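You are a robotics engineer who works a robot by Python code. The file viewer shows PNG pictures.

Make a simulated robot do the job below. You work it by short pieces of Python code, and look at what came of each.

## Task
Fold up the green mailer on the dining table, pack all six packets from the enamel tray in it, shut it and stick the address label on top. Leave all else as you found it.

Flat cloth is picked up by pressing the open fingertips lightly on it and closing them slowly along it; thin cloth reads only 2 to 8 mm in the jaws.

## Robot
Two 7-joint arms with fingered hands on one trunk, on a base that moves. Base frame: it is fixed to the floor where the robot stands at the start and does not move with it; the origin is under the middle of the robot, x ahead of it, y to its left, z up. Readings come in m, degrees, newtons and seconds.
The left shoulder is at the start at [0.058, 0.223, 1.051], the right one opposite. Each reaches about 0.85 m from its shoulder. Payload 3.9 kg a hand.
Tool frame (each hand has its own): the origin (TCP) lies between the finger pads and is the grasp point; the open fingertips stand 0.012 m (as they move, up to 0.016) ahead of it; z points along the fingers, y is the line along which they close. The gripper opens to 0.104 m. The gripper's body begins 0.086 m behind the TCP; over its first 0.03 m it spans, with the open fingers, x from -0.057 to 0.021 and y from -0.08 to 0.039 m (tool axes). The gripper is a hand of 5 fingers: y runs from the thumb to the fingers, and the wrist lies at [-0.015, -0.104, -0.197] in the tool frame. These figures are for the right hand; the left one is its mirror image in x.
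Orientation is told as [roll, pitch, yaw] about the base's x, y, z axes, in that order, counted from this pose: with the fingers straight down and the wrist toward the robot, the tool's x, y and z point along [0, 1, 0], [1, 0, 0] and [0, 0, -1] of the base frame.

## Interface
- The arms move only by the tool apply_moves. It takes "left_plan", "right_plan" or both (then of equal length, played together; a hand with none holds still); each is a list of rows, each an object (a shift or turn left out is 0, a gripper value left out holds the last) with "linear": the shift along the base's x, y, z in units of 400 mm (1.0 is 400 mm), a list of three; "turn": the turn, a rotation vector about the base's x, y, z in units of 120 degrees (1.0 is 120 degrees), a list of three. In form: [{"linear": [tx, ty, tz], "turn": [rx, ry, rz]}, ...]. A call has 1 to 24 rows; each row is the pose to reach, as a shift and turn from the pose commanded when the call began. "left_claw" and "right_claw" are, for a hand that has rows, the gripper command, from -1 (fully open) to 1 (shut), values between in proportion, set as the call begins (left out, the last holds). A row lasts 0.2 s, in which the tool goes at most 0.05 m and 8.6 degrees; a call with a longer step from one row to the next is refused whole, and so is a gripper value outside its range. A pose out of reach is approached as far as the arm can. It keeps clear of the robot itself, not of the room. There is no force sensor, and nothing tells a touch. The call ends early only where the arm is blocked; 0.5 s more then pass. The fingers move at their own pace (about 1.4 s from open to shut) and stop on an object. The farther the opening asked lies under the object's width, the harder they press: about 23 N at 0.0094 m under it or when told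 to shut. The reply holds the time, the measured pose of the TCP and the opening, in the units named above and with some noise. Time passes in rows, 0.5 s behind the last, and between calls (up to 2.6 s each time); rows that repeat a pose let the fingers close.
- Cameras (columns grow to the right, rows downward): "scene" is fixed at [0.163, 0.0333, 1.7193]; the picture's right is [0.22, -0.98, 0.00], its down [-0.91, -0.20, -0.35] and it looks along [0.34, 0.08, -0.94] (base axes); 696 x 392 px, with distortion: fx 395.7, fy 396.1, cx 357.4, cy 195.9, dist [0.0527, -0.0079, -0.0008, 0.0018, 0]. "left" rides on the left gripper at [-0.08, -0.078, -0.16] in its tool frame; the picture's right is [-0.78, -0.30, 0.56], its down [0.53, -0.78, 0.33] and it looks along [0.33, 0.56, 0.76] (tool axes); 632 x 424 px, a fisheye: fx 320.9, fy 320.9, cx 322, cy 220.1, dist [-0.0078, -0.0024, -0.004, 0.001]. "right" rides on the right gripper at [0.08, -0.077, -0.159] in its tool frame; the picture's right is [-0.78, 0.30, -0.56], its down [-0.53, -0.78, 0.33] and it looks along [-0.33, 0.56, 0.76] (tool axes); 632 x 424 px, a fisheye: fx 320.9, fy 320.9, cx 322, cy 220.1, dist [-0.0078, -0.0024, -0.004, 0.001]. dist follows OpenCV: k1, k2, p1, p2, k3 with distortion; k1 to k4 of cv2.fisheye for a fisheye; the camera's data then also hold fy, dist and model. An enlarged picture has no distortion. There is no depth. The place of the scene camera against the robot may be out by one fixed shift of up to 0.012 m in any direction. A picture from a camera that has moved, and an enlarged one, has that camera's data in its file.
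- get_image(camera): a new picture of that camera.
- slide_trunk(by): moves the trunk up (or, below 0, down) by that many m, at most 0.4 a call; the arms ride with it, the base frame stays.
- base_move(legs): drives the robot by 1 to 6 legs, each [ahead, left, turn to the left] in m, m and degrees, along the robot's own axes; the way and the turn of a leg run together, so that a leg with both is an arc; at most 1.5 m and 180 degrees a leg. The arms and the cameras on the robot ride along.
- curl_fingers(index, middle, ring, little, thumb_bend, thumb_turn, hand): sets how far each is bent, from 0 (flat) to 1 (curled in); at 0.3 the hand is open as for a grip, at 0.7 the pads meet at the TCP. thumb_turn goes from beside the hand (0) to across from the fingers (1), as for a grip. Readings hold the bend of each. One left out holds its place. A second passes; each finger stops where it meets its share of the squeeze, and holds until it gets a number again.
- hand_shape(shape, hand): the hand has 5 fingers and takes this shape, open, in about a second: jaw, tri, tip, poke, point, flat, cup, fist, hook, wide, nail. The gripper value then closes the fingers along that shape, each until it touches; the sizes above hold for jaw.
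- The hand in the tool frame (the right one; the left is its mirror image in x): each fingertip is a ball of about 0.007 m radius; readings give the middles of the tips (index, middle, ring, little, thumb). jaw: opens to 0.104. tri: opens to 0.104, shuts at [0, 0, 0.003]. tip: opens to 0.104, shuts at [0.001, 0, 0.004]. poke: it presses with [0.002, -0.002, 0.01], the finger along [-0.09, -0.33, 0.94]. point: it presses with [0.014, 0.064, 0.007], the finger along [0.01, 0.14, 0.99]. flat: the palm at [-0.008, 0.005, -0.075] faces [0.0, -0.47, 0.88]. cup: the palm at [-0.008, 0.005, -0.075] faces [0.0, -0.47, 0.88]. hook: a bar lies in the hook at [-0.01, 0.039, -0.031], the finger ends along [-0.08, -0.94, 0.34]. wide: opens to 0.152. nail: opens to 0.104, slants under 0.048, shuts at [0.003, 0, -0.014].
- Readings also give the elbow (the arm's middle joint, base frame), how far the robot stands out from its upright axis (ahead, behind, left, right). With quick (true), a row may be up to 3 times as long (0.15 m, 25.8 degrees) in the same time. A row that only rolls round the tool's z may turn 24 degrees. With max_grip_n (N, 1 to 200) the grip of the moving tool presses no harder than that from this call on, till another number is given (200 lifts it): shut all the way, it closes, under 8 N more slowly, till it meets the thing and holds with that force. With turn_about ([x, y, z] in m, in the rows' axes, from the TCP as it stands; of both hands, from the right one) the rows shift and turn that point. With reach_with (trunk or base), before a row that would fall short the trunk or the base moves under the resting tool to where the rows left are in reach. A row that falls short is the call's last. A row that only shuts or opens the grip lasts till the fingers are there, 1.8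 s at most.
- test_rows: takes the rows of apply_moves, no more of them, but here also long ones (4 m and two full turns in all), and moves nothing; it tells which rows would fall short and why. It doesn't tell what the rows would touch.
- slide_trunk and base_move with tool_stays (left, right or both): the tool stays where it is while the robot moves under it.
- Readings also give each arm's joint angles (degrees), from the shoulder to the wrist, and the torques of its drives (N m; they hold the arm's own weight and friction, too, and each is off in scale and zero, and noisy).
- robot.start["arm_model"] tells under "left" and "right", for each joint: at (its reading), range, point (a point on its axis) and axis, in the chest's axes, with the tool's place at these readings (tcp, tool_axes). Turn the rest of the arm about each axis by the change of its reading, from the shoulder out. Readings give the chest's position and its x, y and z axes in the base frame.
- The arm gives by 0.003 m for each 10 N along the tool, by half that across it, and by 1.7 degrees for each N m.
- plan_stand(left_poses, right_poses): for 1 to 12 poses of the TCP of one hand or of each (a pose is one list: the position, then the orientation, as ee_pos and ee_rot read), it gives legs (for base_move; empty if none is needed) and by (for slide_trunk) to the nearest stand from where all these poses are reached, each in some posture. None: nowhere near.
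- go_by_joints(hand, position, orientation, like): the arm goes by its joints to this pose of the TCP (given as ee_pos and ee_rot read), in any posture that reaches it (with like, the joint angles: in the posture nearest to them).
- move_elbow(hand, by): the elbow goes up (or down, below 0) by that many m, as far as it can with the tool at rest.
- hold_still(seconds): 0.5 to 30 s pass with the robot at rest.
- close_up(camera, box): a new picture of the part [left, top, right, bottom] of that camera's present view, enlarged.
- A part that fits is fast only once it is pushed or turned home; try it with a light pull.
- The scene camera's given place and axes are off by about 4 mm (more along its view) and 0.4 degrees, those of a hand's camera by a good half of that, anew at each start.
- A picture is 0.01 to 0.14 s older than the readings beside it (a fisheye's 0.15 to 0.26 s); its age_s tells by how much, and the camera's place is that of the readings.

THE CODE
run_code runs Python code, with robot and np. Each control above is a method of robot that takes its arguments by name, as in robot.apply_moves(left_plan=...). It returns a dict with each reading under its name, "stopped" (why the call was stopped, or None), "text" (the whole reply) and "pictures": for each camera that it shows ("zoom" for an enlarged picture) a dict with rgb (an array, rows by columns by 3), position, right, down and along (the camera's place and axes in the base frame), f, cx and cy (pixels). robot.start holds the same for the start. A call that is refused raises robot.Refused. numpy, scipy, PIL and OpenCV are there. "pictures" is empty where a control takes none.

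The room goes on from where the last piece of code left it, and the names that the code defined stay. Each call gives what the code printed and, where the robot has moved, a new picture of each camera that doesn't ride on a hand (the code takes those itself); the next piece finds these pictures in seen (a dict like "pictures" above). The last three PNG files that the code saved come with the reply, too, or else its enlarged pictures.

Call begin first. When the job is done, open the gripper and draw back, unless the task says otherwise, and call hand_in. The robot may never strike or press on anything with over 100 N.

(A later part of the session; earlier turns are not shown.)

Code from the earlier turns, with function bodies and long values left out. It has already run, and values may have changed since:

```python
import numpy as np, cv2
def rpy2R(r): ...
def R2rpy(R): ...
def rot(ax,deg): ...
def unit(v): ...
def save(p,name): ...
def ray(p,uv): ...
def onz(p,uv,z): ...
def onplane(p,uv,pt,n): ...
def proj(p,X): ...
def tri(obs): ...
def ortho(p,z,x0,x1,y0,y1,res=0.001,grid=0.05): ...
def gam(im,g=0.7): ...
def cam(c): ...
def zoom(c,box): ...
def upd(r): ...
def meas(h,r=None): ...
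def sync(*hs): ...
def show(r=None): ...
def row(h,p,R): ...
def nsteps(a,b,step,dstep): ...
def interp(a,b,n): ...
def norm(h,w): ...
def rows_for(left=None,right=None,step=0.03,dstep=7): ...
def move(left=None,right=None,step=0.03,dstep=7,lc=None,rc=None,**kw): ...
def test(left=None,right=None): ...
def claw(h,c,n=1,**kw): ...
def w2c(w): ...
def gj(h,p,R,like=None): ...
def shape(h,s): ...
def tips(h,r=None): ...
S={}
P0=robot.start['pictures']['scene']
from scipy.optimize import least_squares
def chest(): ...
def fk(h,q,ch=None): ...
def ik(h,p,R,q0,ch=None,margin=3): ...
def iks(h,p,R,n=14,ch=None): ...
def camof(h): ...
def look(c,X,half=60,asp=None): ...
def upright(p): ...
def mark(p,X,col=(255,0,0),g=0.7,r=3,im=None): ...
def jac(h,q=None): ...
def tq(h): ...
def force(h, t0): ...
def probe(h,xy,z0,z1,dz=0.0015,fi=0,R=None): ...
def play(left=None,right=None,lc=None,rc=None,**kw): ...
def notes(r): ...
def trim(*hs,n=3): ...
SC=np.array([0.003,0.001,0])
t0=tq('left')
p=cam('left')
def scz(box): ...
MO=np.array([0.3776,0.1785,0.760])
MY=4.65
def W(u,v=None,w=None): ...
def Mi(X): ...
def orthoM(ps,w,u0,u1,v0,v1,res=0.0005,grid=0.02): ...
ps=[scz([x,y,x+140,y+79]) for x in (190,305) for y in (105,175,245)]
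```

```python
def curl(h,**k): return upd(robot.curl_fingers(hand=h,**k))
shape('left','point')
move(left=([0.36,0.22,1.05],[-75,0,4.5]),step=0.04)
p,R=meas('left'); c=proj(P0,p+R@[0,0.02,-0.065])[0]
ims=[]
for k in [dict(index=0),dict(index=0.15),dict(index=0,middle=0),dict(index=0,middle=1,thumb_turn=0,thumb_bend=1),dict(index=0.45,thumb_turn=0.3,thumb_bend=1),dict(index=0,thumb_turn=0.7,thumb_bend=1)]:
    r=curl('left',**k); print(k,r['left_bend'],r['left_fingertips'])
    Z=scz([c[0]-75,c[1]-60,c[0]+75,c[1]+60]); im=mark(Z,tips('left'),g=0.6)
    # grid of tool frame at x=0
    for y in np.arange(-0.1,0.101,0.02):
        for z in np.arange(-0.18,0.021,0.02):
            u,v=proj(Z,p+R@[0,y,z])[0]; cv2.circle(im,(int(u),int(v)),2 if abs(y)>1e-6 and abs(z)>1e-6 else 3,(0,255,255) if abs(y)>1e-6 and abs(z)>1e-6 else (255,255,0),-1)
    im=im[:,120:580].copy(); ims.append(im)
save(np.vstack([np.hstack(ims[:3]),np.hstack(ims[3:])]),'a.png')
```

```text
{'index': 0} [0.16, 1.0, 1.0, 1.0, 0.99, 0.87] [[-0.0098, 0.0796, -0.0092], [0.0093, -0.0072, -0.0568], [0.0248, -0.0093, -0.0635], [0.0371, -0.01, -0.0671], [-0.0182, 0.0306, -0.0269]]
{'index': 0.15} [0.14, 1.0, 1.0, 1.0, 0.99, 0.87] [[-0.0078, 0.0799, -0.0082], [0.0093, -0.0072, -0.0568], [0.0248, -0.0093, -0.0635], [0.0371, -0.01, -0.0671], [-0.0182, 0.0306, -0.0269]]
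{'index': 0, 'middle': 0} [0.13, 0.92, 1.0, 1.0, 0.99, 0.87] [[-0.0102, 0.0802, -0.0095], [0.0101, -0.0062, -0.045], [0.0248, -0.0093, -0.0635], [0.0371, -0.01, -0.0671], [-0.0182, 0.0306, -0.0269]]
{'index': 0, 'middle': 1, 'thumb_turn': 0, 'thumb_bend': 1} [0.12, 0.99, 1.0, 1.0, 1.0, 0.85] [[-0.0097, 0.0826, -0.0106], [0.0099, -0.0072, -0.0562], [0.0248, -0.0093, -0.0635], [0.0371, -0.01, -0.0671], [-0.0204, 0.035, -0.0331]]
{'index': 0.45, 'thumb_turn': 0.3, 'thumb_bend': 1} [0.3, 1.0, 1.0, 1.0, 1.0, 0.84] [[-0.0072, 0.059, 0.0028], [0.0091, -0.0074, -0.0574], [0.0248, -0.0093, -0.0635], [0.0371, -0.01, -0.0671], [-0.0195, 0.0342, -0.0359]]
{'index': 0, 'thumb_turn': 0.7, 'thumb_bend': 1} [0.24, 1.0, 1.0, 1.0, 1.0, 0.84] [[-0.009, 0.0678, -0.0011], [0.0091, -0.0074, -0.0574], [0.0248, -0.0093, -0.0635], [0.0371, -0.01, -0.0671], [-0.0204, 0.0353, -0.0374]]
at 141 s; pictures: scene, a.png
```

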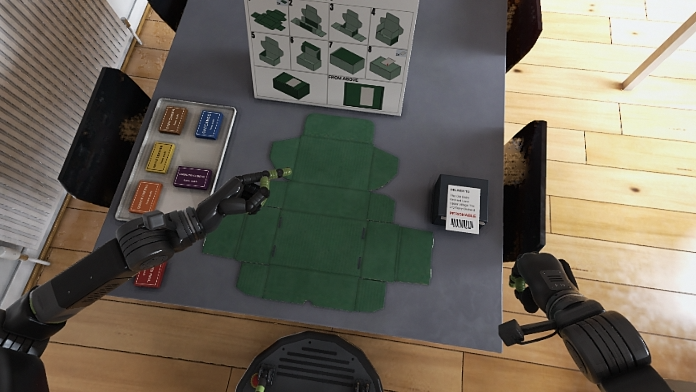

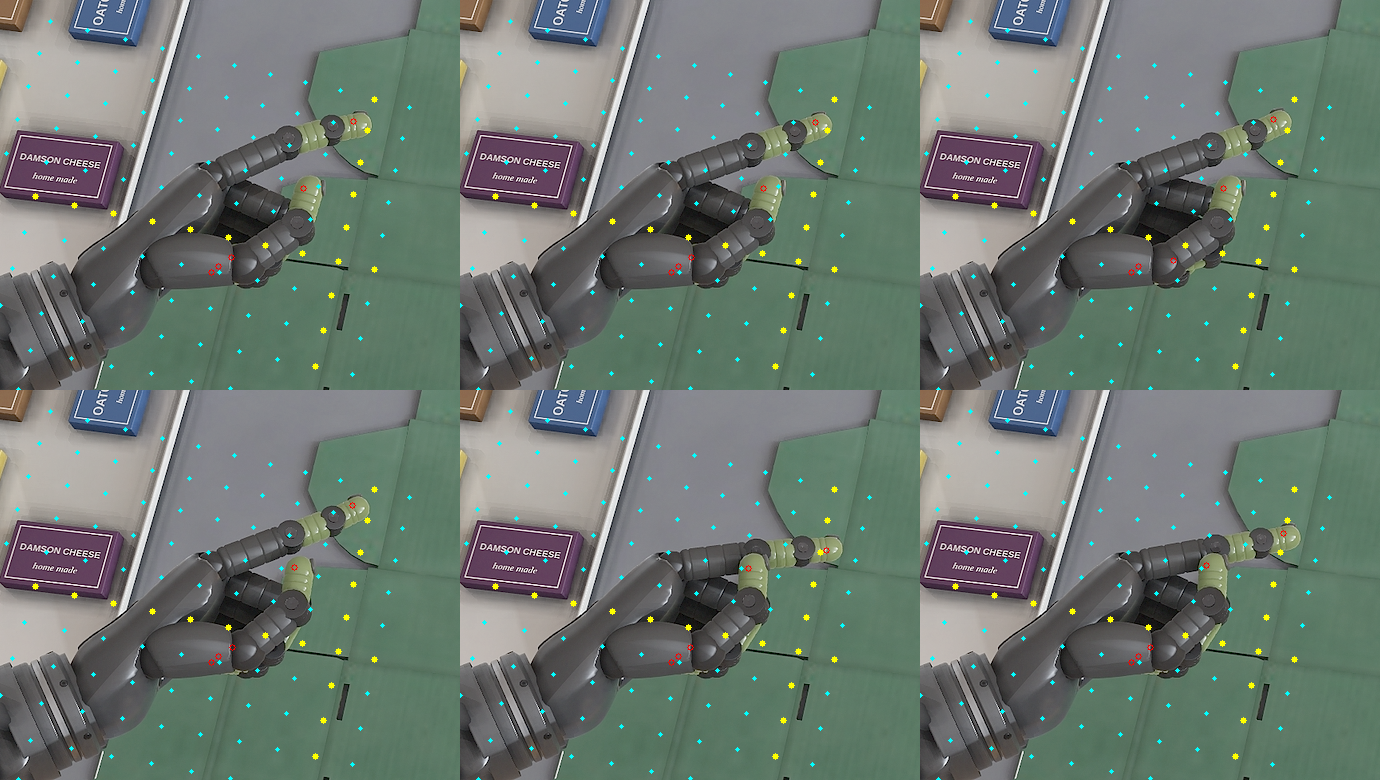

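```python
r=upd(robot.hold_still(seconds=2)); print(r['left_bend'],r['left_fingertips'][0],r['left_fingertips'][4])
play(left=[S['left']],max_grip_n=200)
shape('left','flat'); r=upd(robot.hold_still(seconds=1)); print(r['left_bend'],r['left_fingertips'])
ims=[]
def snap():
    Z=scz([c[0]-75,c[1]-60,c[0]+75,c[1]+60]); im=mark(Z,tips('left'),g=0.6)
    for y in np.arange(-0.1,0.101,0.02):
        for z in np.arange(-0.18,0.021,0.02):
            u,v=proj(Z,p+R@[0,y,z])[0]; cv2.circle(im,(int(u),int(v)),2,(0,255,255) if abs(y)>1e-6 and abs(z)>1e-6 else (255,255,0),-1)
    ims.append(im[:,120:580].copy())
for k in [dict(middle=1,ring=1,little=1),dict(thumb_bend=1),dict(thumb_turn=0,thumb_bend=0.5)]:
    r=curl('left',**k); print(k,r['left_bend'],notes(r)); r=upd(robot.hold_still(seconds=2));print(r['left_bend'],r['left_fingertips']); snap()
save(np.hstack(ims[:3]),'a.png')
```

```text
[0.07, 1.0, 1.0, 1.0, 1.0, 0.84] [-0.0118, 0.0883, -0.0173] [-0.0204, 0.0353, -0.0374]
[0.0, 0.0, 0.0, 0.0, 0.32, 0.0] [[-0.0125, 0.0962, -0.0249], [0.0111, 0.1057, -0.0187], [0.0324, 0.0968, -0.0245], [0.0548, 0.0756, -0.036], [-0.0413, 0.0571, -0.0476]]
{'middle': 1, 'ring': 1, 'little': 1} [0.0, 0.28, 0.34, 0.42, 0.33, 0.07] []
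[0.0, 0.83, 0.84, 0.83, 0.33, 0.09] [[-0.0125, 0.0962, -0.0249], [0.0106, -0.0207, -0.0194], [0.0228, -0.0211, -0.0253], [0.0372, -0.0185, -0.0306], [-0.0413, 0.0571, -0.0476]]
{'thumb_bend': 1} [0.0, 0.9, 0.92, 0.91, 0.89, 0.36] []
[0.0, 1.0, 1.0, 1.0, 1.0, 0.2] [[-0.0125, 0.0962, -0.0249], [0.0082, -0.007, -0.0562], [0.0252, -0.0101, -0.0625], [0.0417, -0.0111, -0.0675], [-0.0408, 0.046, -0.0582]]
{'thumb_turn': 0, 'thumb_bend': 0.5} [0.0, 1.0, 1.0, 1.0, 0.37, 0.03] []
[0.0, 1.0, 1.0, 1.0, 0.38, 0.02] [[-0.0125, 0.0962, -0.0249], [0.0097, -0.007, -0.0581], [0.0252, -0.0101, -0.0625], [0.0417, -0.0111, -0.0675], [-0.0994, -0.0044, -0.0704]]
at 155 s; pictures: scene, a.png
```

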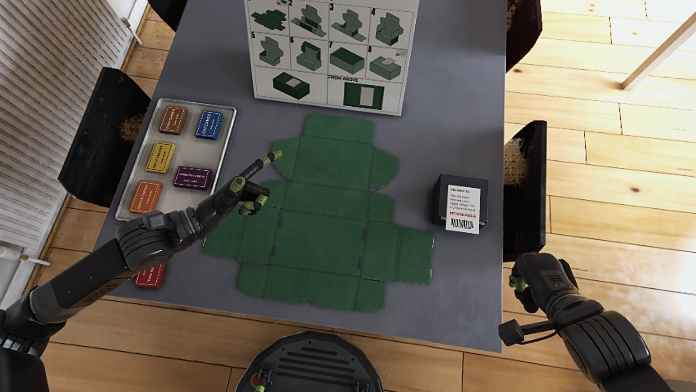

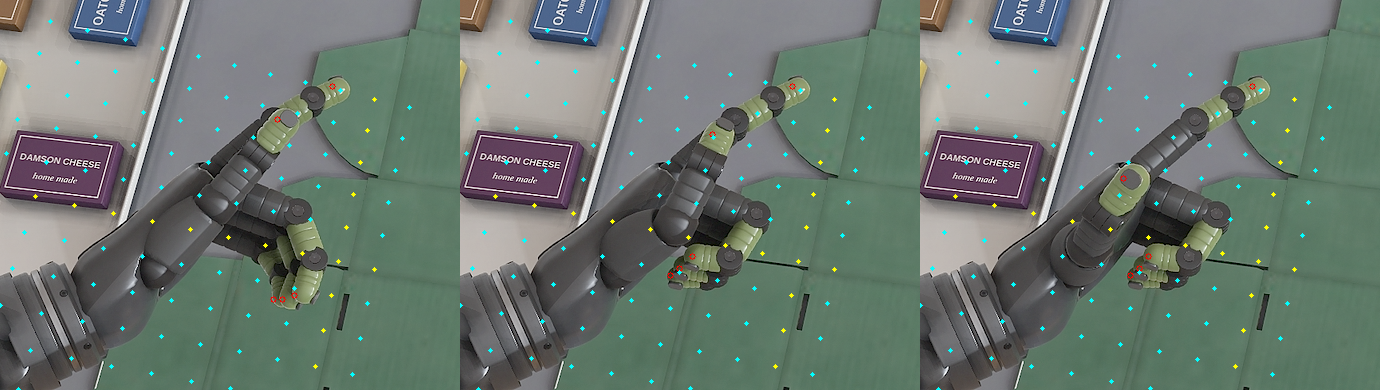

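```python
move(left=([0.40,0.30,0.98],[0,0,-40]),right=([0.40,0.04,0.98],[0,0,50]),step=0.04)
shape('left','poke')
r=upd(robot.base_move(legs=[[-0.08,0,0]])); trim(); print(r['robot x, y, heading'],r['chest position'])
A_l=W(0.03,0.07,0.03); A_r=W(0.03,-0.07,0.03)
print(test(left=[(A_l,[0,0,-40]),(W(-0.09,0.07,0.01),None)],right=[(A_r,[0,0,50]),(W(-0.09,-0.07,0.01),None)]))
move(left=(A_l,[0,0,-40]),right=(A_r,[0,0,50]),step=0.04); show(); print(Mi(tips('left')[0]),Mi(tips('right')[0]))
```

```text
[-0.1527, 0.1357, 4.2] [-0.1726, 0.135, 1.1799]
every row is in reach
left fingertips at the last pose, as now bent (base frame): [[0.279, 0.241, 0.767], [0.284, 0.251, 0.817], [0.292, 0.265, 0.826], [0.298, 0.276, 0.833], [0.274, 0.24, 0.811]]
right fingertips at the last pose, as now bent (base frame): [[0.291, 0.103, 0.767], [0.297, 0.093, 0.817], [0.308, 0.08, 0.826], [0.316, 0.071, 0.831], [0.286, 0.104, 0.811]]
left [0.4011 0.2516 0.7897] [0.0, 0.0, -39.9] w 0.0 err [-0.7  0.9 -0.3] 0.1 q [58.5, 27.9, -70.7, 77.5, 59.8, -48.7, 1.8] elb [0.091, 0.5157, 1.0202]
right [0.415  0.1101 0.7895] [0.0, 0.2, 49.9] w 0.0 err [ 1.8 -1.1 -0.5] 0.2 q [74.4, 28.3, -96.9, 75.7, -106.9, 35.0, -172.2] elb [0.1724, -0.1997, 1.0909]
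t 164.7 stopped None
[0.0277 0.07   0.0267] [ 0.0302 -0.0699  0.027 ]
at 165 s; pictures: scene
```

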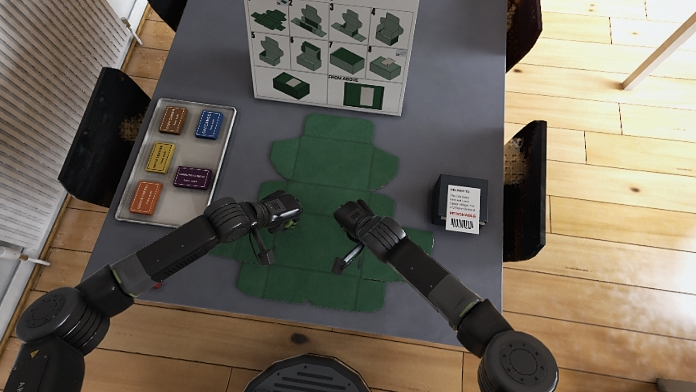

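```python
move(right=([0.36,-0.05,1.0],[0,0,40]),step=0.04); show()
q=np.array(S['r']['right_joint angles']); like=q.copy(); like[4]+=180; like[5]*=-1; like[6]+=180
r=gj('right',S['right'][0],S['right'][1],like); print(notes(r)); trim('right'); show()
```

```text
left [0.4009 0.2511 0.7901] [0.1, -0.1, -39.9] w 0.0 err [-0.9  0.4  0.1] 0.2 q [58.9, 28.2, -70.5, 78.2, 59.8, -49.1, 2.2] elb [0.0922, 0.5157, 1.0178]
right [ 0.3587 -0.0504  1.0006] [0.2, -0.1, 40.2] w 0.0 err [-1.3 -0.4  0.6] 0.3 q [96.0, 61.2, -90.7, 107.0, -94.6, 55.6, -168.0] elb [0.0788, -0.3465, 1.187]
t 167.4 stopped None
[]
left [0.4009 0.2513 0.7902] [0.1, -0.1, -39.9] w 0.0 err [-0.9  0.6  0.2] 0.2 q [58.7, 28.0, -70.6, 77.8, 59.8, -48.8, 2.0] elb [0.0909, 0.5151, 1.0206]
right [ 0.3587 -0.0492  1.0003] [0.1, 0.2, 40.0] w 0.0 err [ 0.  0. -0.] 0.0 q [91.9, 60.9, -86.1, 106.8, 83.8, -57.5, 12.2] elb [0.081, -0.3455, 1.1802]
t 173.8 stopped None
at 174 s; pictures: scene
```

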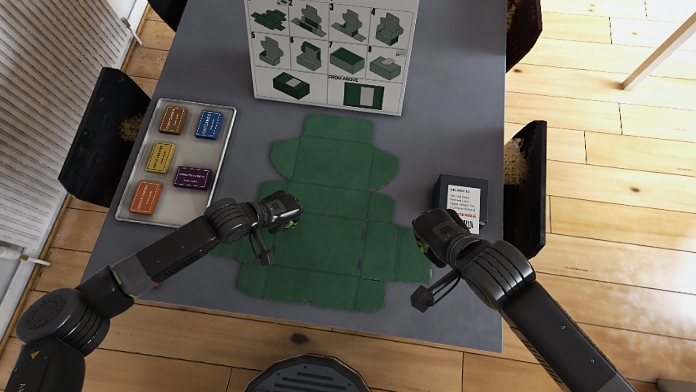

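```python
move(right=[(W(0.03,-0.07,0.10),[0,0,50]),(W(0.03,-0.07,0.03),None)],step=0.04)
move(left=(W(0.03,0.07,0.017),None),right=(W(0.03,-0.07,0.017),None),step=0.01); tl,tr=tq('left'),tq('right')
move(left=(W(0.03,0.07,0.0105),None),right=(W(0.03,-0.07,0.0105),None),step=0.004)
print(force('left',tl),force('right',tr),Mi(tips('left')[0]),Mi(tips('right')[0]))
move(left=(W(-0.07,0.07,0.0105),None),right=(W(-0.07,-0.07,0.0105),None),step=0.008); show()
print(Mi(tips('left')[0]),Mi(tips('right')[0]))
```

```text
[ 0.0205 -0.1553 -2.7127] [ 0.3783  1.6138 -7.4775] [0.0272 0.0686 0.0111] [ 0.0313 -0.0678  0.011 ]
left [0.3024 0.2432 0.7721] [0.1, -0.3, -39.9] w 0.0 err [0.2 0.6 1.6] 0.3 q [48.7, 36.7, -70.5, 100.2, 44.5, -51.4, 18.0] elb [0.0401, 0.557, 0.9957]
right [0.3163 0.1023 0.7723] [-0.1, -0.6, 49.9] w 0.0 err [ 2.8 -0.8  1.8] 0.6 q [66.4, 38.1, -94.1, 99.0, 47.4, -39.7, 30.2] elb [0.1396, -0.2526, 1.0613]
t 181.5 stopped None
[-0.0712  0.0701  0.0095] [-0.0714 -0.0708  0.01  ]
at 181 s; pictures: scene
```

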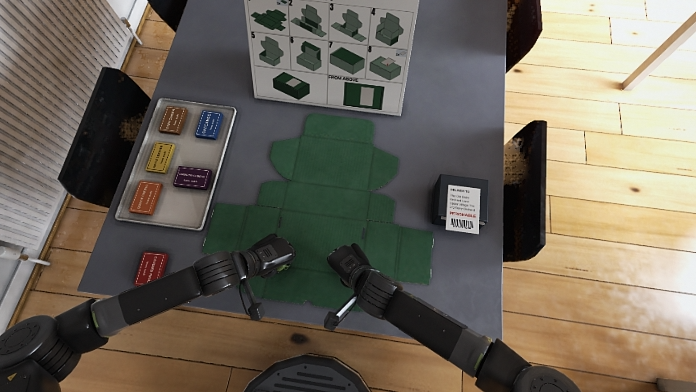

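```python
TIP={}
def settip(h,fi=0): TIP[h]=np.array(S['r'][h+'_fingertips'][fi],float); return TIP[h]
def RM(roll,pitch,yaw): return rot('z',MY)@rpy2R([roll,pitch,yaw])
def at(h,uvw,R=None):
    R=S[h][1] if R is None else (RM(*R) if np.shape(R)==(3,) else R)
    return (W(uvw)-R@TIP[h],R)
def tipM(h,fi=0): return (Mi(tips(h)[fi])*1000).round(1)
move(left=(W(-0.07,0.07,0.04),None),right=(W(-0.07,-0.07,0.04),None),step=0.02)
print(settip('left'),settip('right'))
move(left=at('left',[0.03,0.08,0.03],[0,-35,-40]),right=at('right',[0.03,-0.08,0.03],[0,-35,40]))
move(left=at('left',[0.03,0.08,0.014]),right=at('right',[0.03,-0.08,0.014]),step=0.01); tl,tr=tq('left'),tq('right'); print(tipM('left'),tipM('right'))
move(left=at('left',[0.03,0.08,0.006]),right=at('right',[0.03,-0.08,0.006]),step=0.004)
print(force('left',tl),force('right',tr),tipM('left'),tipM('right'))
move(left=at('left',[0.0,0.08,0.006]),right=at('right',[0.0,-0.08,0.006]),step=0.006); show()
print(force('left',tl),force('right',tr),tipM('left'),tipM('right'))
Z=look('left',tips('left')[0],50); save(gam(Z['rgb']),'a.png')
```

```text
[-0.0019  0.0014  0.0022] [0.0019 0.0014 0.0028]
[31.2 81.2 12. ] [ 31.2 -82.   13.7]
[ 1.6184 -1.5398 -4.9417] [-1.1407 -0.5022 -2.9487] [28.1 80.6  8.2] [ 30.5 -81.2   8.2]
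left [0.3717 0.2625 0.7706] [0.2, -35.3, -35.5] w 0.0 err [1.5 1.3 3.6] 0.3 q [30.1, 36.9, -55.9, 88.2, 31.1, -6.4, 13.5] elb [-0.0273, 0.5533, 0.9461]
right [0.3854 0.0961 0.7705] [-0.1, -35.4, 44.9] w 0.0 err [1.9 0.6 3. ] 0.5 q [34.2, 38.0, -61.8, 87.4, 12.8, -4.6, 35.3] elb [0.0465, -0.2609, 0.9558]
t 187.4 stopped None
[-6.4511  1.6055 -2.0137] [-6.3337 -4.4131 -0.3557] [ 1.  81.6  8. ] [  1.  -80.6   7.8]
at 187 s; pictures: scene, a.png
```

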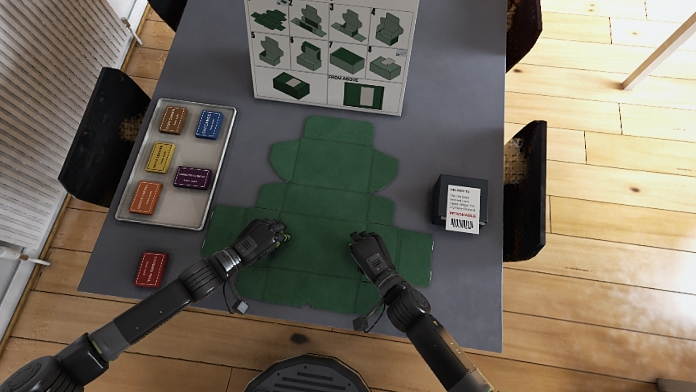

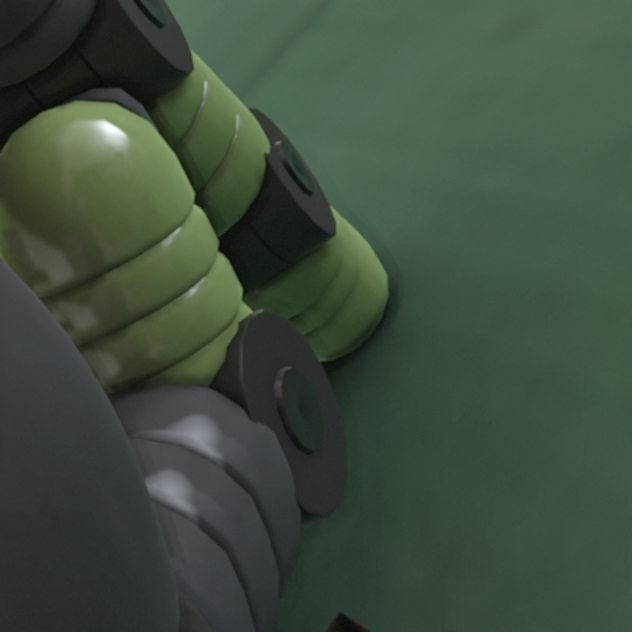

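```python
move(left=at('left',[0.0,0.08,0.05]),right=at('right',[0.0,-0.08,0.05]),step=0.02)
move(left=(W(0.06,0.205,0.08),RM(0,7,0)),right=(W(0.06,-0.205,0.10),RM(0,7,0)),step=0.04)
shape('left','nail'); shape('right','nail')
play(left=[S['left']]*6,right=[S['right']]*6,lc=w2c(0.044),rc=w2c(0.044)); trim(); show()
print(settip('left'),settip('right'),S['r']['left_fingertips'],S['r']['right_fingertips'])
def slots(cuv=(0,0),w=0.003,half=0.16):
    c=proj(P0,W(cuv[0],cuv[1],0))[0]; p=scz([c[0]-75,c[1]-42,c[0]+75,c[1]+42])
    res=0.0005; u1=cuv[0]+0.1; v1=cuv[1]+half
    o=orthoM([p],w,cuv[0]-0.1,u1,cuv[1]-half,v1,res=res,grid=0)
    g=o.astype(int); m=((g[...,1]<75)&(g.sum(2)>10)).astype(np.uint8); m=cv2.morphologyEx(m,cv2.MORPH_OPEN,np.ones((4,4),np.uint8))
    n,lab,st,ce=cv2.connectedComponentsWithStats(m); out=[]
    for i in range(1,n):
        if 250<st[i,4]<800 and 45<st[i,3]<70: out.append((u1-ce[i,1]*res,v1-ce[i,0]*res))
    return np.array(out),o
s,o=slots(); print(s*1000); save(o,'a.png')
```

```text
left [0.4198 0.3864 0.8404] [0.3, 7.1, 4.5] w 0.044 err [ 0.  0. -0.] 0.0 q [51.6, 29.5, -45.9, 80.7, 35.1, -76.7, 33.6] elb [0.0684, 0.526, 1.0003]
right [ 0.4532 -0.0222  0.8585] [0.2, 7.0, 4.7] w 0.044 err [0. 0. 0.] 0.0 q [64.6, 35.7, -66.0, 81.1, 47.3, -70.1, 42.5] elb [0.1415, -0.2428, 1.0589]
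t 196.9 stopped None
[-0.001   0.0288 -0.0146] [ 0.001   0.0293 -0.0141] [[-0.001, 0.0288, -0.0146], [0.0087, -0.0034, -0.0471], [0.0246, -0.007, -0.0551], [0.0354, -0.008, -0.0623], [-0.0015, -0.0301, -0.0146]] [[0.001, 0.0293, -0.0141], [-0.0093, -0.0043, -0.0473], [-0.0249, -0.0071, -0.0548], [-0.0366, -0.0079, -0.0619], [0.0007, -0.0298, -0.0155]]
[[  30.5455  105.5473]
 [  30.3143 -105.5381]
 [ -43.7008  105.9884]
 [ -44.468  -105.5   ]]
at 197 s; pictures: scene, a.png
```

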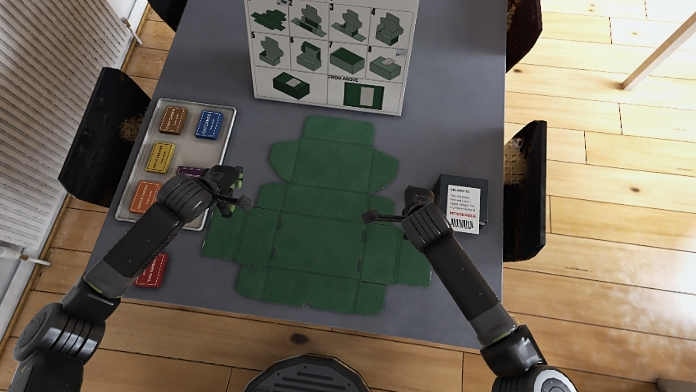

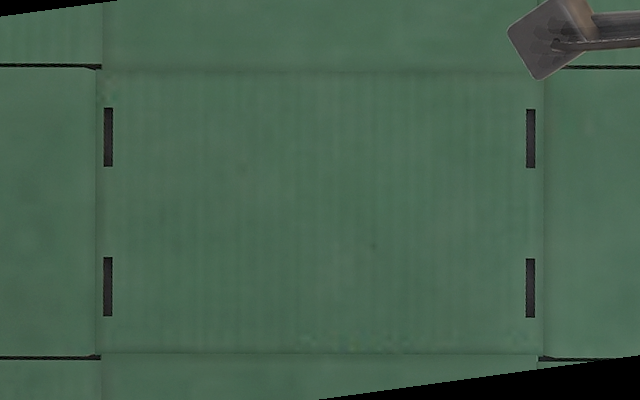

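```python
move(left=at('left',[0.082,0.212,0.03]),right=at('right',[0.082,-0.212,0.03]),step=0.02)
move(left=at('left',[0.082,0.212,0.014]),right=at('right',[0.082,-0.212,0.014]),step=0.008); tl,tr=tq('left'),tq('right')
for w in (0.011,0.009,0.0075,0.006):
    move(left=at('left',[0.082,0.212,w]),right=at('right',[0.082,-0.212,w]))
    print(w,tipM('left'),tipM('right'),tipM('left',4),tipM('right',4),force('left',tl).round(1),force('right',tr).round(1))
a=look('left',tips('left')[0],40); b=look('right',tips('right')[0],40); save(gam(np.hstack([a['rgb'],b['rgb']])),'a.png')
```

```text
0.011 [ 82.1 214.4  10.4] [  84.3 -211.6   11.5] [ 23.7 214.   17.7] [  25.8 -212.1   20. ] [-0.9 -0.6  1.2] [-0.2 -0.2 -0.1]
0.009 [ 82.4 212.4   9.8] [  84.4 -210.8    9.3] [ 23.9 212.   17.1] [  25.9 -211.4   17.8] [-2.3 -0.2  1.9] [-1.7 -1.3  1.2]
0.0075 [ 81.7 214.    8. ] [  84.7 -210.7    8.9] [ 23.2 213.6  15.3] [  26.2 -211.2   17.3] [ 0.5 -0.9 -0.1] [-0.6  0.1  0.5]
0.006 [ 83.1 214.2   6.3] [  84.4 -211.7    8.3] [ 24.6 213.9  13.4] [  25.9 -212.1   16.7] [ 0.6 -1.4 -2.5] [ 0.3  0.3 -1.2]
at 201 s; pictures: scene, a.png
```

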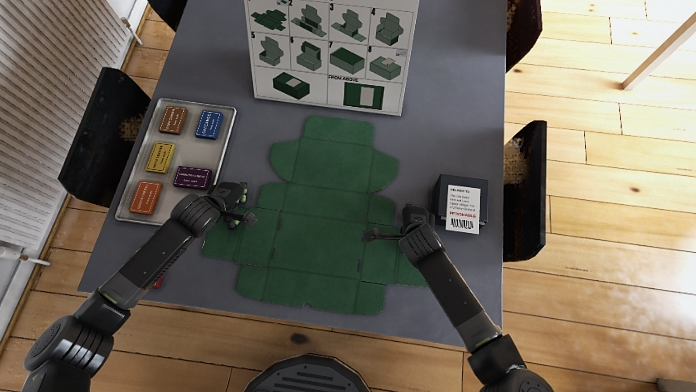

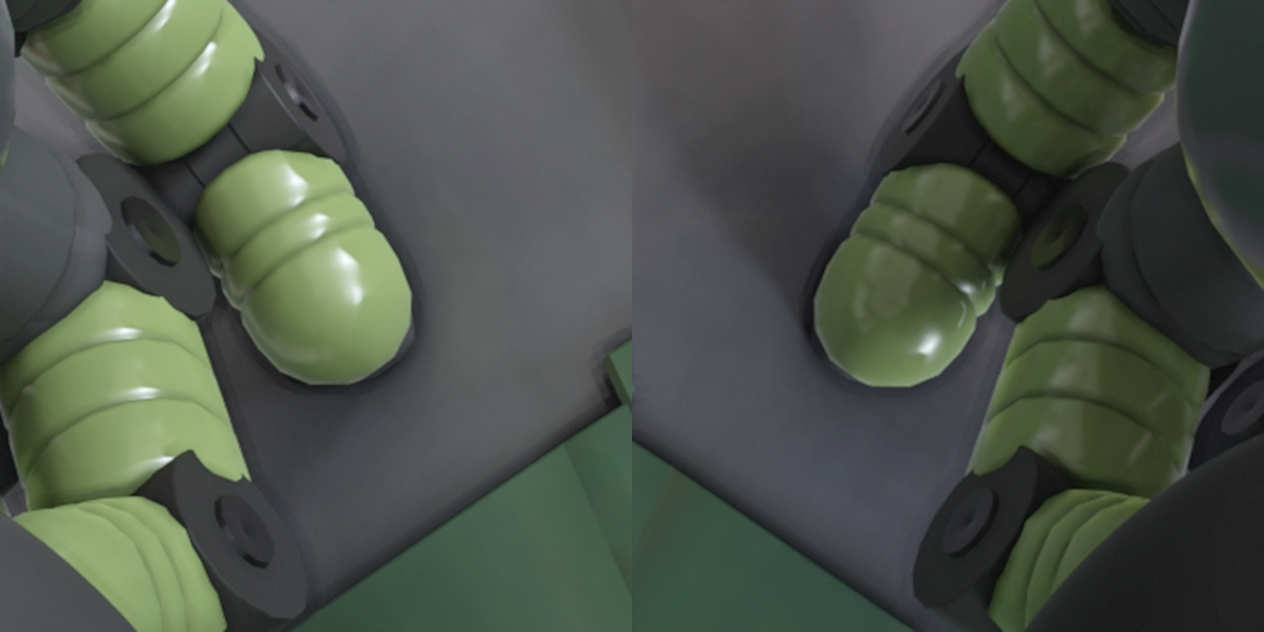

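```python
def avgtip(h,n=4,fi=0):
    L=[]
    for i in range(n): upd(robot.hold_still(seconds=0.5)); L.append([tipM(k,fi) for k in (h if isinstance(h,tuple) else (h,))])
    return np.mean(L,0).round(1)
print(avgtip(('left','right')))
move(left=at('left',[0.082,0.212,0.0045]),right=at('right',[0.082,-0.212,0.0045])); print(avgtip(('left','right')),force('left',tl).round(1),force('right',tr).round(1))
move(left=at('left',[0.045,0.212,0.0045]),right=at('right',[0.045,-0.212,0.0045]),step=0.004); print(avgtip(('left','right')),force('left',tl).round(1),force('right',tr).round(1))
a=look('left',tips('left')[0],40); b=look('right',tips('right')[0],40); save(gam(np.hstack([a['rgb'],b['rgb']])),'a.png')
print(slots((-0.02,0))[0]*1000)
```

```text
[[  82.9  213.5    6.8]
 [  84.2 -211.7    8.1]]
[[  83.   213.6    7.2]
 [  85.3 -211.9    6.5]] [-0.  -0.  -3.3] [-1.3 -0.6 -2.4]
[[  46.7  214.8    5.9]
 [  47.5 -213.6    7.4]] [-4.2  0.4 -3.2] [-4.9 -1.9 -2.3]
[[  10.8184 -105.7565]
 [  10.75    105.5   ]
 [ -63.4715  105.5105]
 [ -64.0639 -105.7435]]
at 210 s; pictures: scene, a.png
```

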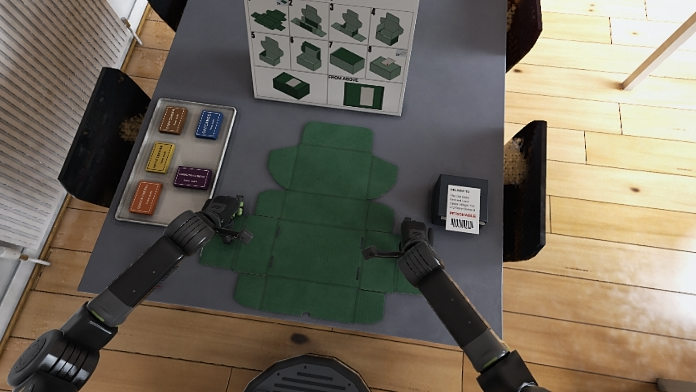

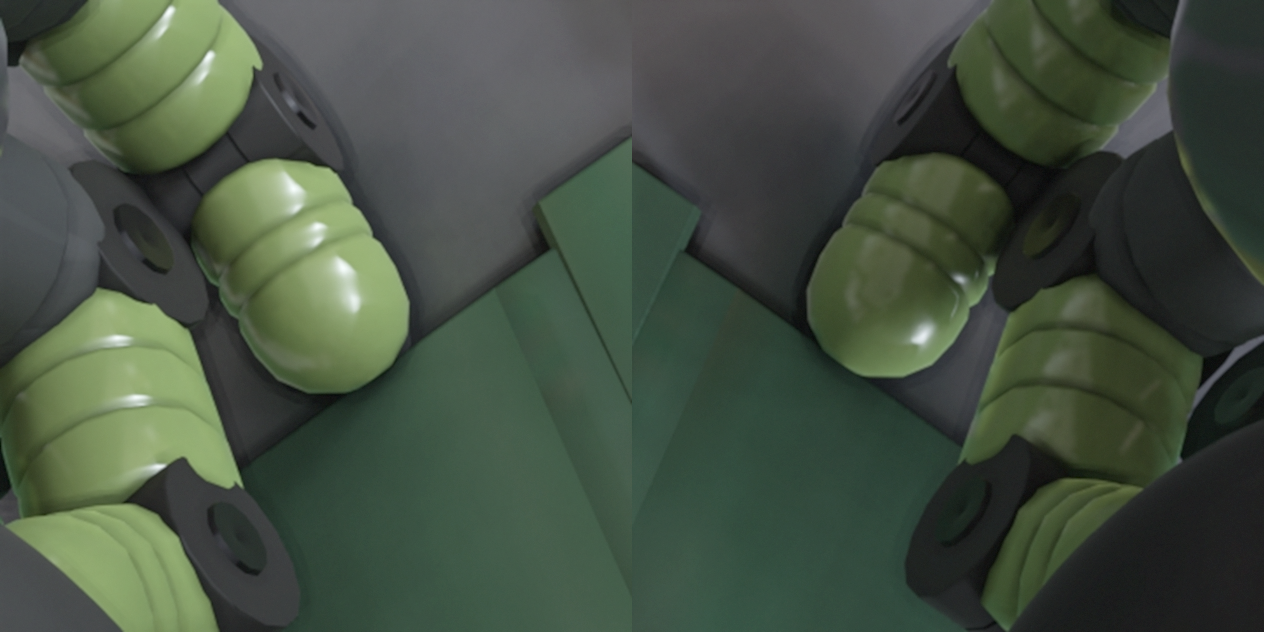

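```python
print(test(left=at('left',[-0.075,0.212,0.0045]),right=at('right',[-0.075,-0.212,0.0045])).split('\n')[0])
move(left=at('left',[-0.075,0.212,0.0048]),right=at('right',[-0.075,-0.212,0.0048]),step=0.006)
move(left=[at('left',[-0.070,0.212,0.012]),at('left',[-0.07,0.23,0.10])],right=[at('right',[-0.070,-0.212,0.012]),at('right',[-0.07,-0.23,0.10])],step=0.02)
move(left=at('left',[-0.05,0.33,0.18]),right=at('right',[-0.07,-0.33,0.18]),step=0.04)
s,o=slots((-0.147,0)); print(s*1000)
ps=[scz([x,y,x+140,y+79]) for x in (180,295) for y in (240,310)]
save(orthoM(ps,0.0,-0.32,-0.05,-0.30,0.30,res=0.0006),'a.png')
```

```text
every row is in reach
[[-107.4837  106.5182]
 [-107.9714 -104.9895]
 [-180.0854 -104.9641]]
at 219 s; pictures: scene, a.png
```

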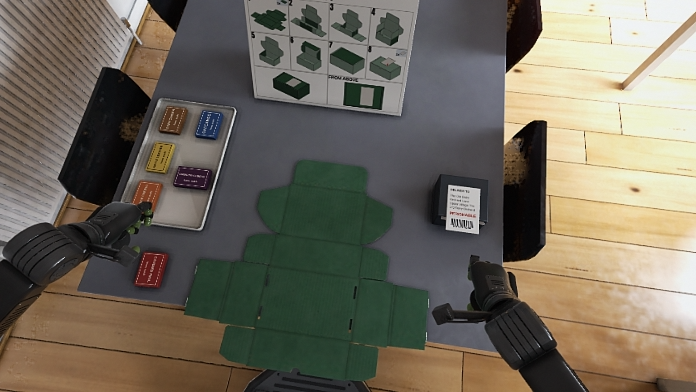

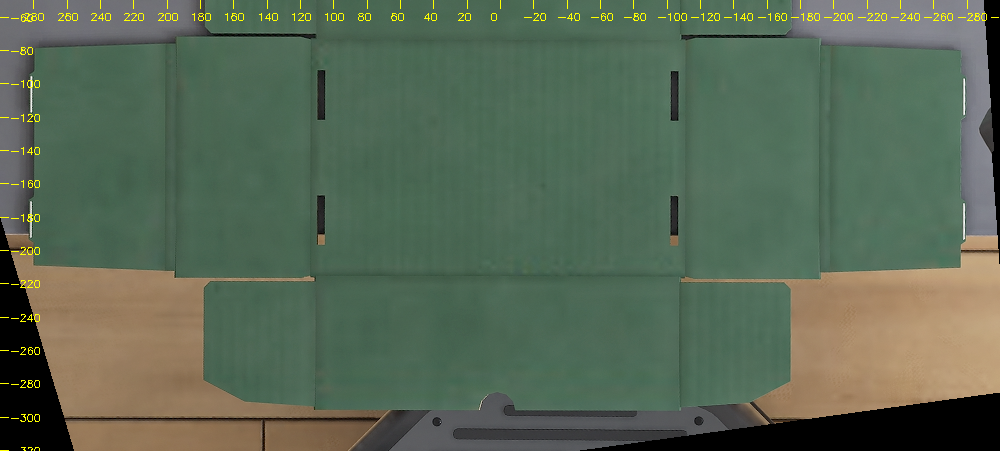

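```python
TO=MO.copy(); TY=MY
MO=W(-0.145,0.001,0); MO[2]=0.759
lib5=r'''
def _m(poly,s): return [(u,s*v) for u,v in poly]
PAN={'floor':(None,None,None,[(-70.5,-112),(70.5,-112),(70.5,112),(-70.5,112)]),
 'F':('floor',(-70.5,0),(0,1),[(-70.5,-109),(-150.5,-109),(-150.5,109),(-70.5,109)]),
 'B':('floor',(70.5,0),(0,-1),[(70.5,-109),(151,-109),(151,109),(70.5,109)]),
 'lid':('B',(151,0),(0,-1),[(151,-101),(289,-101),(289,101),(151,101)]),
 'tuck':('lid',(289,0),(0,-1),[(289,-96.5),(346,-96.5),(358,-91),(363,-79),(363,79),(358,91),(346,96.5),(289,96.5)])}
for n,s in(('L',1),('R',-1)):
    PAN['eF'+n]=('F',(0,109*s),(s,0),_m([(-73.5,109),(-73.5,173),(-76,176),(-133,176),(-145,152),(-148,109)],s))
    PAN['eB'+n]=('B',(0,109*s),(s,0),_m([(74,109),(74,173),(77,176),(133,176),(146,152),(149,109)],s))
    PAN['d'+n]=('lid',(0,101*s),(s,0),_m([(154,101),(158,120),(168,137),(188,156),(212,172),(257,172),(282,101)],s))
    PAN['S'+n]=('floor',(0,112*s),(s,0),_m([(-72,112),(-72,193),(72,193),(72,112)],s))
    PAN['sp'+n]=('S'+n,(0,193*s),(s,0),_m([(-68,193),(-68,199),(68,199),(68,193)],s))
    PAN['I'+n]=('sp'+n,(0,199*s),(s,0),_m([(-68,199),(-65,277.5),(65,277.5),(68,199)],s))
ANG={k:0. for k in PAN}; HW=0.0015
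def ptf(n,A=None):
    A={**ANG,**(A or {})}; par,pt,ax,_=PAN[n]
    if par is None: return np.eye(3),np.zeros(3)
    R,t=ptf(par,A); Ri=rot([ax[0],ax[1],0],A[n]); p=np.array([pt[0]/1000,pt[1]/1000,HW])
    return R@Ri,R@(p-Ri@p)+t
def pp(n,u,v,off=0,A=None):
    # point of panel n at flat coordinates (mm), off mm toward its inner (upper) face from the mid plane; in M frame (m)
    R,t=ptf(n,A); return R@np.array([u/1000,v/1000,HW+off/1000])+t
def poly(n,A=None): return np.array([pp(n,u,v,0,A) for u,v in PAN[n][3]])
def overlay(p,A=None,names=None,g=0.7,col=(255,60,60),im=None):
    im=gam(p['rgb'],g).copy() if im is None else im
    for n in names or PAN:
        X=poly(n,A); X=np.vstack([X,X[:1]]); Y=np.vstack([np.linspace(X[i],X[i+1],8) for i in range(len(X)-1)])
        if ((W(Y)-p['position'])@p['along']).min()<0.01: continue
        cv2.polylines(im,[np.round(np.clip(proj(p,W(Y)),-3000,3000)*16).astype(np.int32)],False,col,1,cv2.LINE_AA,4)
    return im
def fitang(names,obs,A=None,free=False):
    # obs: (picture,(panel,u,v),(px,py))
    A0={**ANG,**(A or {})}
    def f(x):
        B={**A0,**dict(zip(names,x))}; out=[]
        for p,(n,u,v),uv in obs:
            X=pp(n,u,v,0,B)
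            if free: X=rot('z',x[-1])@X+[x[-3]/1000,x[-2]/1000,0]
            X=W(X); d=ray(p,uv)[0]; e=X-p['position']; out+=list((e-d*(e@d))*1000)
        return out
    s=least_squares(f,[A0[n] for n in names]+([0,0,0] if free else []))
    return dict(zip(list(names)+(['du','dv','dyaw'] if free else []),s.x.round(1).tolist())),np.linalg.norm(s.fun.reshape(-1,3),axis=1).round(1)
MCP=np.array([[0.004,0.030,-0.088],[-0.012,0.032,-0.084],[-0.028,0.028,-0.088],[-0.044,0.020,-0.097]])
def hand_spheres(h,ft=None):
    ft=np.array(S['r'][h+'_fingertips'] if ft is None else ft,float); m=np.array([1 if h=='right' else -1,1,1.]); ft=ft*m
    out=[]
    def cap(a,b,r,name,n=5):
        for t in np.linspace(0,1,n): out.append((np.array(a)*(1-t)+np.array(b)*t,r,name))
    for i in range(4):
        L=np.array([0.046,0.027,0.021])*(1,1.02,1,0.9)[i]; d=ft[i]-MCP[i]; D=np.hypot(d[1],d[2])
        def ch(b): return np.cumsum([L[0]*np.array([1,0]),L[1]*np.array([np.cos(b),np.sin(b)]),L[2]*np.array([np.cos(1.75*b),np.sin(1.75*b)])],0)
        bs=np.linspace(0,1.75,60); b=bs[np.argmin([abs(np.linalg.norm(ch(b)[-1])-D) for b in bs])]; C=ch(b)
        a=np.arctan2(d[2],d[1])-np.arctan2(C[-1,1],C[-1,0]); C=C@np.array([[np.cos(a),np.sin(a)],[-np.sin(a),np.cos(a)]])
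        J=[MCP[i]]+[MCP[i]+[d[0]*(k+1)/3,C[k,0],C[k,1]] for k in range(2)]+[ft[i]]
        cap(J[0],J[1],0.009,'f%d p'%i); cap(J[1],J[2],0.008,'f%d m'%i,4); cap(J[2],J[3],0.0075,'f%d d'%i,4)
    tb=np.array([0.006,-0.02,-0.118]); d=ft[4]-tb; D=np.linalg.norm(d); bul=np.sqrt(max(0.128**2-D**2,0))/2*0.85
    o=np.array([0.3,-1,0.]) if ft[4][0]<0.03 else np.array([1,-0.5,-0.3]); o=unit(o-d*(o@d)/D**2)
    k1=tb+d*0.45+o*bul; k2=tb+d*0.82+o*bul*0.6
    cap(tb,k1,0.014,'th p'); cap(k1,k2,0.010,'th m'); cap(k2,ft[4],0.008,'th d',4)
    for x in(-0.042,-0.025,-0.008,0.006):
        cap([x,0.024,-0.094],[x*0.8-0.003,-0.035,-0.135],0.017,'palm',6)
    cap([-0.015,-0.068,-0.152],[-0.015,-0.104,-0.197],0.046,'wrist',4)
    cap([0.02,-0.085,-0.172],[0.08,-0.085,-0.17],0.012,'cam',5); out.append((np.array([0.085,-0.082,-0.168]),0.027,'cam'))
    return np.array([o[0]*m for o in out]),np.array([o[1] for o in out]),[o[2] for o in out]
def pdist(X,n,A=None):
    R,t=ptf(n,A); Y=(X-t)@R; P=np.array(PAN[n][3],np.float32)
    d=np.array([max(0,-cv2.pointPolygonTest(P,(float(y[0]*1000),float(y[1]*1000)),True)) for y in Y])/1000
    return np.hypot(d,Y[:,2]-HW)-0.0015
def clear(h,pose,A=None,ft=None,thr=0.008,sph=None,other=None,table=True):
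    C,r,nm=sph or hand_spheres(h,ft); Xw=pose[0]+C@pose[1].T; X=Mi(Xw); out={}
    def add(k,d):
        for i in np.where(d<thr)[0]:
            kk=(k,nm[i]); out[kk]=min(out.get(kk,1e9),round(float(d[i])*1000))
    for n in PAN:
        if n[:2]!='sp': add(n,pdist(X,n,A)-r)
    if table:
        T=(Xw-TO)@rot('z',TY); add('table',np.hypot(np.maximum(0,-0.190-T[:,0]),np.maximum(0,X[:,2]))-r)
    if other is not None:
        C2,r2,_=hand_spheres('left' if h=='right' else 'right'); Y=other[0]+C2@other[1].T
        add('other',(np.linalg.norm(Xw[:,None]-Y[None],axis=2)-r2[None]).min(1)-r-0.005)
    return ' '.join('%s/%s:%d'%(k[0],k[1],v) for k,v in sorted(out.items(),key=lambda kv:kv[1]))
def RF(az,slope,roll=0,base=48.7):
    R=RM(0,slope-base,az); d=rot('z',MY+az)@np.array([np.cos(np.radians(slope)),0,-np.sin(np.radians(slope))])
    return rot(d,roll)@R
def wait(s): return upd(robot.hold_still(seconds=s))
def LP(h):
    shape(h,'poke'); wait(1); curl(h,index=0); wait(4); print(S['r'][h+'_bend'],settip(h))
'''
open('lib5.py','w').write(lib5); exec(lib5)
LP('left'); shape('right','poke'); wait(1); settip('right'); print(S['r']['left_fingertips'])
p=cam('left'); C,r_,nm=hand_spheres('left'); X=meas('left')[0]+C@meas('left')[1].T
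Z=scz([20,150,220,330]); im=gam(Z['rgb']).copy()
for x,rr in zip(X,r_):
    u,v=proj(Z,x)[0]; cv2.circle(im,(int(u),int(v)),int(rr*Z['f']/((x-Z['position'])@Z['along'])),(255,255,0),1)
save(im,'a.png')
save(overlay(scz([170,150,450,390])),'b.png')
```

```text
[0.41, 0.93, 0.95, 0.96, 1.0, 1.0] [-0.0069  0.0377  0.0078]
[[-0.0095, 0.0644, -0.0002], [0.0093, -0.0051, -0.0467], [0.0251, -0.0069, -0.0559], [0.0362, -0.0086, -0.0612], [-0.0056, -0.0036, -0.0414]]
at 229 s; pictures: scene, a.png, b.png
```

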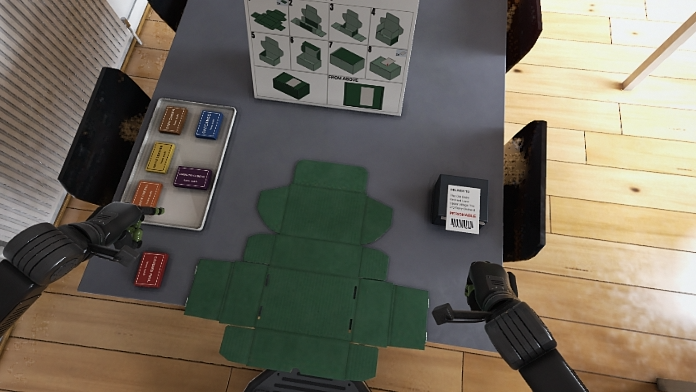

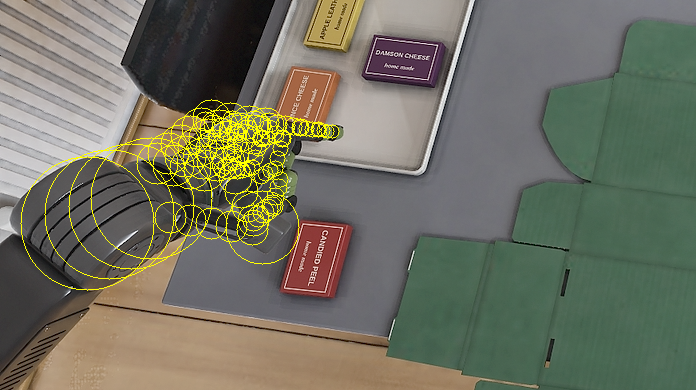

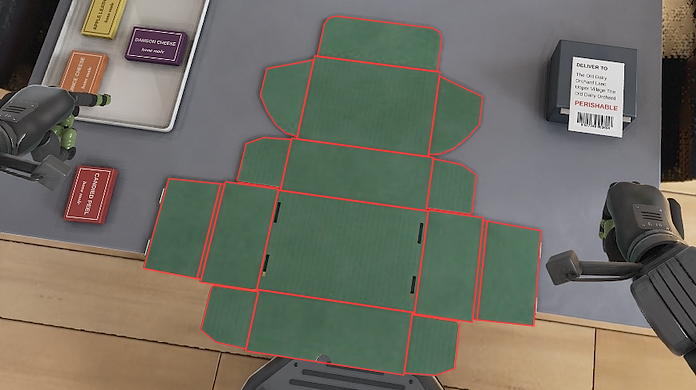

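```python
def settle(h,n=14):
    last=None
    for i in range(n):
        f=np.array(wait(1)[h+'_fingertips'])
        if last is not None and np.abs(f-last).max()<0.0004: break
        last=f
    print(h,S['r'][h+'_bend'],settip(h))
def LP(h):
    shape(h,'poke'); wait(1); curl(h,index=0); settle(h)
settle('left'); trim()
wl=[at('left',[0.235,0.24,0.10],RF(-80,48)),at('left',[0.235,0.195,0.025],RF(-80,52))]
wr=[at('right',[-0.063,-0.03,0.08],[0,-30,25]),at('right',[-0.063,-0.03,0.02],[0,-30,25])]
print(test(left=wl,right=wr)); print(clear('left',wl[1],thr=0.02)); print(clear('right',wr[1],thr=0.02))
```

```text
left [0.0, 0.93, 0.95, 0.96, 1.0, 1.0] [-0.0122  0.0971 -0.0252]
left hand would fall short: row 1, 2 (row 1: the arm is stretched; short by 0.013 m and 6.0 degrees; the last pose is in reach with the trunk moved by -0.15 m; with reach_with the robot looks for a place from which the rows are in reach)
left fingertips at the last pose, as now bent (base frame): [[0.451, 0.381, 0.786], [0.446, 0.483, 0.813], [0.461, 0.489, 0.822], [0.472, 0.493, 0.827], [0.432, 0.478, 0.807]]
right fingertips at the last pose, as now bent (base frame): [[0.174, 0.135, 0.779], [0.155, 0.112, 0.821], [0.156, 0.094, 0.826], [0.159, 0.082, 0.831], [0.15, 0.126, 0.816]]
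table/f0 d:18
floor/f0 d:10 F/f0 d:11 table/f0 d:19
at 237 s; pictures: scene
```

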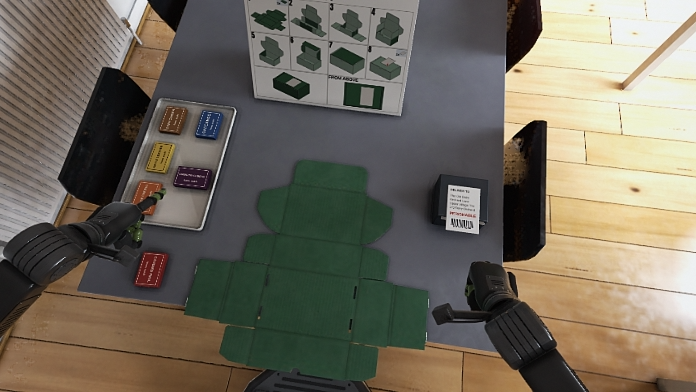

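```python
move(left=(S['left'][0]+[0,0,0.06],None),right=(S['right'][0]+[0,0,0.06],None))
r=upd(robot.slide_trunk(by=-0.06)); trim(); print(r['chest position'])
wl=[at('left',[0.235,0.24,0.10],RF(-65,48)),at('left',[0.235,0.195,0.025],RF(-65,52))]
wr=[at('right',[-0.063,-0.03,0.08],[0,-30,25]),at('right',[-0.063,-0.03,0.02],[0,-30,25])]
t=test(left=wl,right=wr); print(t)
if t.startswith('every'):
    move(left=wl,right=wr,step=0.035); show()
    move(right=at('right',[-0.063,-0.03,0.012])); tr=tq('right')
    for w in (0.009,0.007,0.005,0.003):
        move(right=at('right',[-0.063,-0.03,w])); print(w,tipM('right'),force('right',tr).round(1))
    save(overlay(look('left',W(0.235,0.12,0.02),110)),'a.png')
```

```text
[-0.1572, 0.1352, 1.1188]
right hand would fall short: row 1, 2 (row 1: joint 4 at its end (1 is at the shoulder); short by 0.192 m and 26.0 degrees; another posture of the arm reaches the last pose; with reach_with the robot looks for a place from which the rows are in reach)
left fingertips at the last pose, as now bent (base frame): [[0.452, 0.381, 0.786], [0.42, 0.479, 0.812], [0.433, 0.489, 0.821], [0.443, 0.495, 0.826], [0.407, 0.471, 0.806]]
right fingertips at the last pose, as now bent (base frame): [[0.173, 0.132, 0.78], [0.155, 0.109, 0.822], [0.156, 0.092, 0.826], [0.159, 0.079, 0.831], [0.15, 0.124, 0.816]]
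at 241 s; pictures: scene
```

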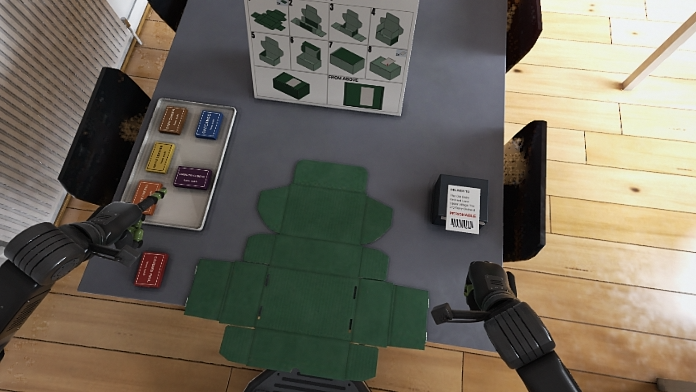

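```python
show()
wl=[at('left',[0.10,0.30,0.15],RF(-35,48)),at('left',[0.235,0.24,0.10],RF(-65,48)),at('left',[0.235,0.195,0.025],RF(-65,52))]
for yw,pt in((45,-25),(60,-25),(60,-15)):
    wr=[at('right',[0.03,-0.15,0.12],[0,-10,yw]),at('right',[-0.063,-0.03,0.08],[0,pt,yw]),at('right',[-0.063,-0.03,0.02],[0,pt,yw])]
    t=test(left=wl,right=wr); print(yw,pt,t.split('\n')[0])
    if t.startswith('every'): break
if t.startswith('every'):
    move(left=wl,right=wr,step=0.035); show()
    move(right=at('right',[-0.063,-0.03,0.013])); tr=tq('right')
    for w in (0.010,0.008,0.006,0.004):
        move(right=at('right',[-0.063,-0.03,w])); print(w,tipM('right'),force('right',tr).round(1))
    save(overlay(look('left',W(0.235,0.12,0.02),110)),'a.png')
```

```text
left [0.2716 0.5038 0.9288] [0.3, 6.9, 4.4] w 0.0876 err [ 0.  -0.  -0.1] 0.0 q [44.8, 62.1, -23.0, 118.1, 60.1, -93.1, 35.3] elb [-0.041, 0.6566, 1.0006]
right [ 0.3056 -0.159   0.9305] [0.1, 6.8, 4.9] w 0.0003 err [0. 0. 0.] 0.0 q [50.8, 70.3, -33.2, 121.5, 65.4, -86.1, 40.2] elb [0.0187, -0.3803, 1.0408]
t 241.3 stopped None
45 -25 right hand would fall short: row 2 (row 2: joint 4 at its end (1 is at the shoulder); short by 0.019 m and 2.0 degrees; another posture of the arm reaches the last pose; with reach_with the robot looks for a place from which the rows are in reach)
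60 -25 every row is in reach
left [0.4136 0.4732 0.7639] [-0.2, 3.4, -60.5] w 0.0873 err [ 0.3  0.5 -0.5] 0.3 q [56.6, 34.1, -35.1, 56.9, 76.8, -78.0, -61.2] elb [0.0781, 0.552, 0.9556]
right [0.1762 0.1313 0.7837] [0.0, -24.9, 64.3] w 0.0003 err [1.8 0.7 1.6] 0.4 q [16.1, 45.9, -47.6, 131.9, 37.3, -37.6, 1.4] elb [-0.0288, -0.3025, 0.8831]
t 246.3 stopped None
0.01 [-63.3 -29.8  10.3] [-0.7  0.3 -0.3]
0.008 [-62.8 -30.7   9.1] [-2.4 -4.2 -0.1]
0.006 [-63.  -30.9   8.8] [-2.5 -2.1 -2.3]
0.004 [-62.2 -30.3   9.5] [-3.  -2.8 -5. ]
at 249 s; pictures: scene, a.png
```

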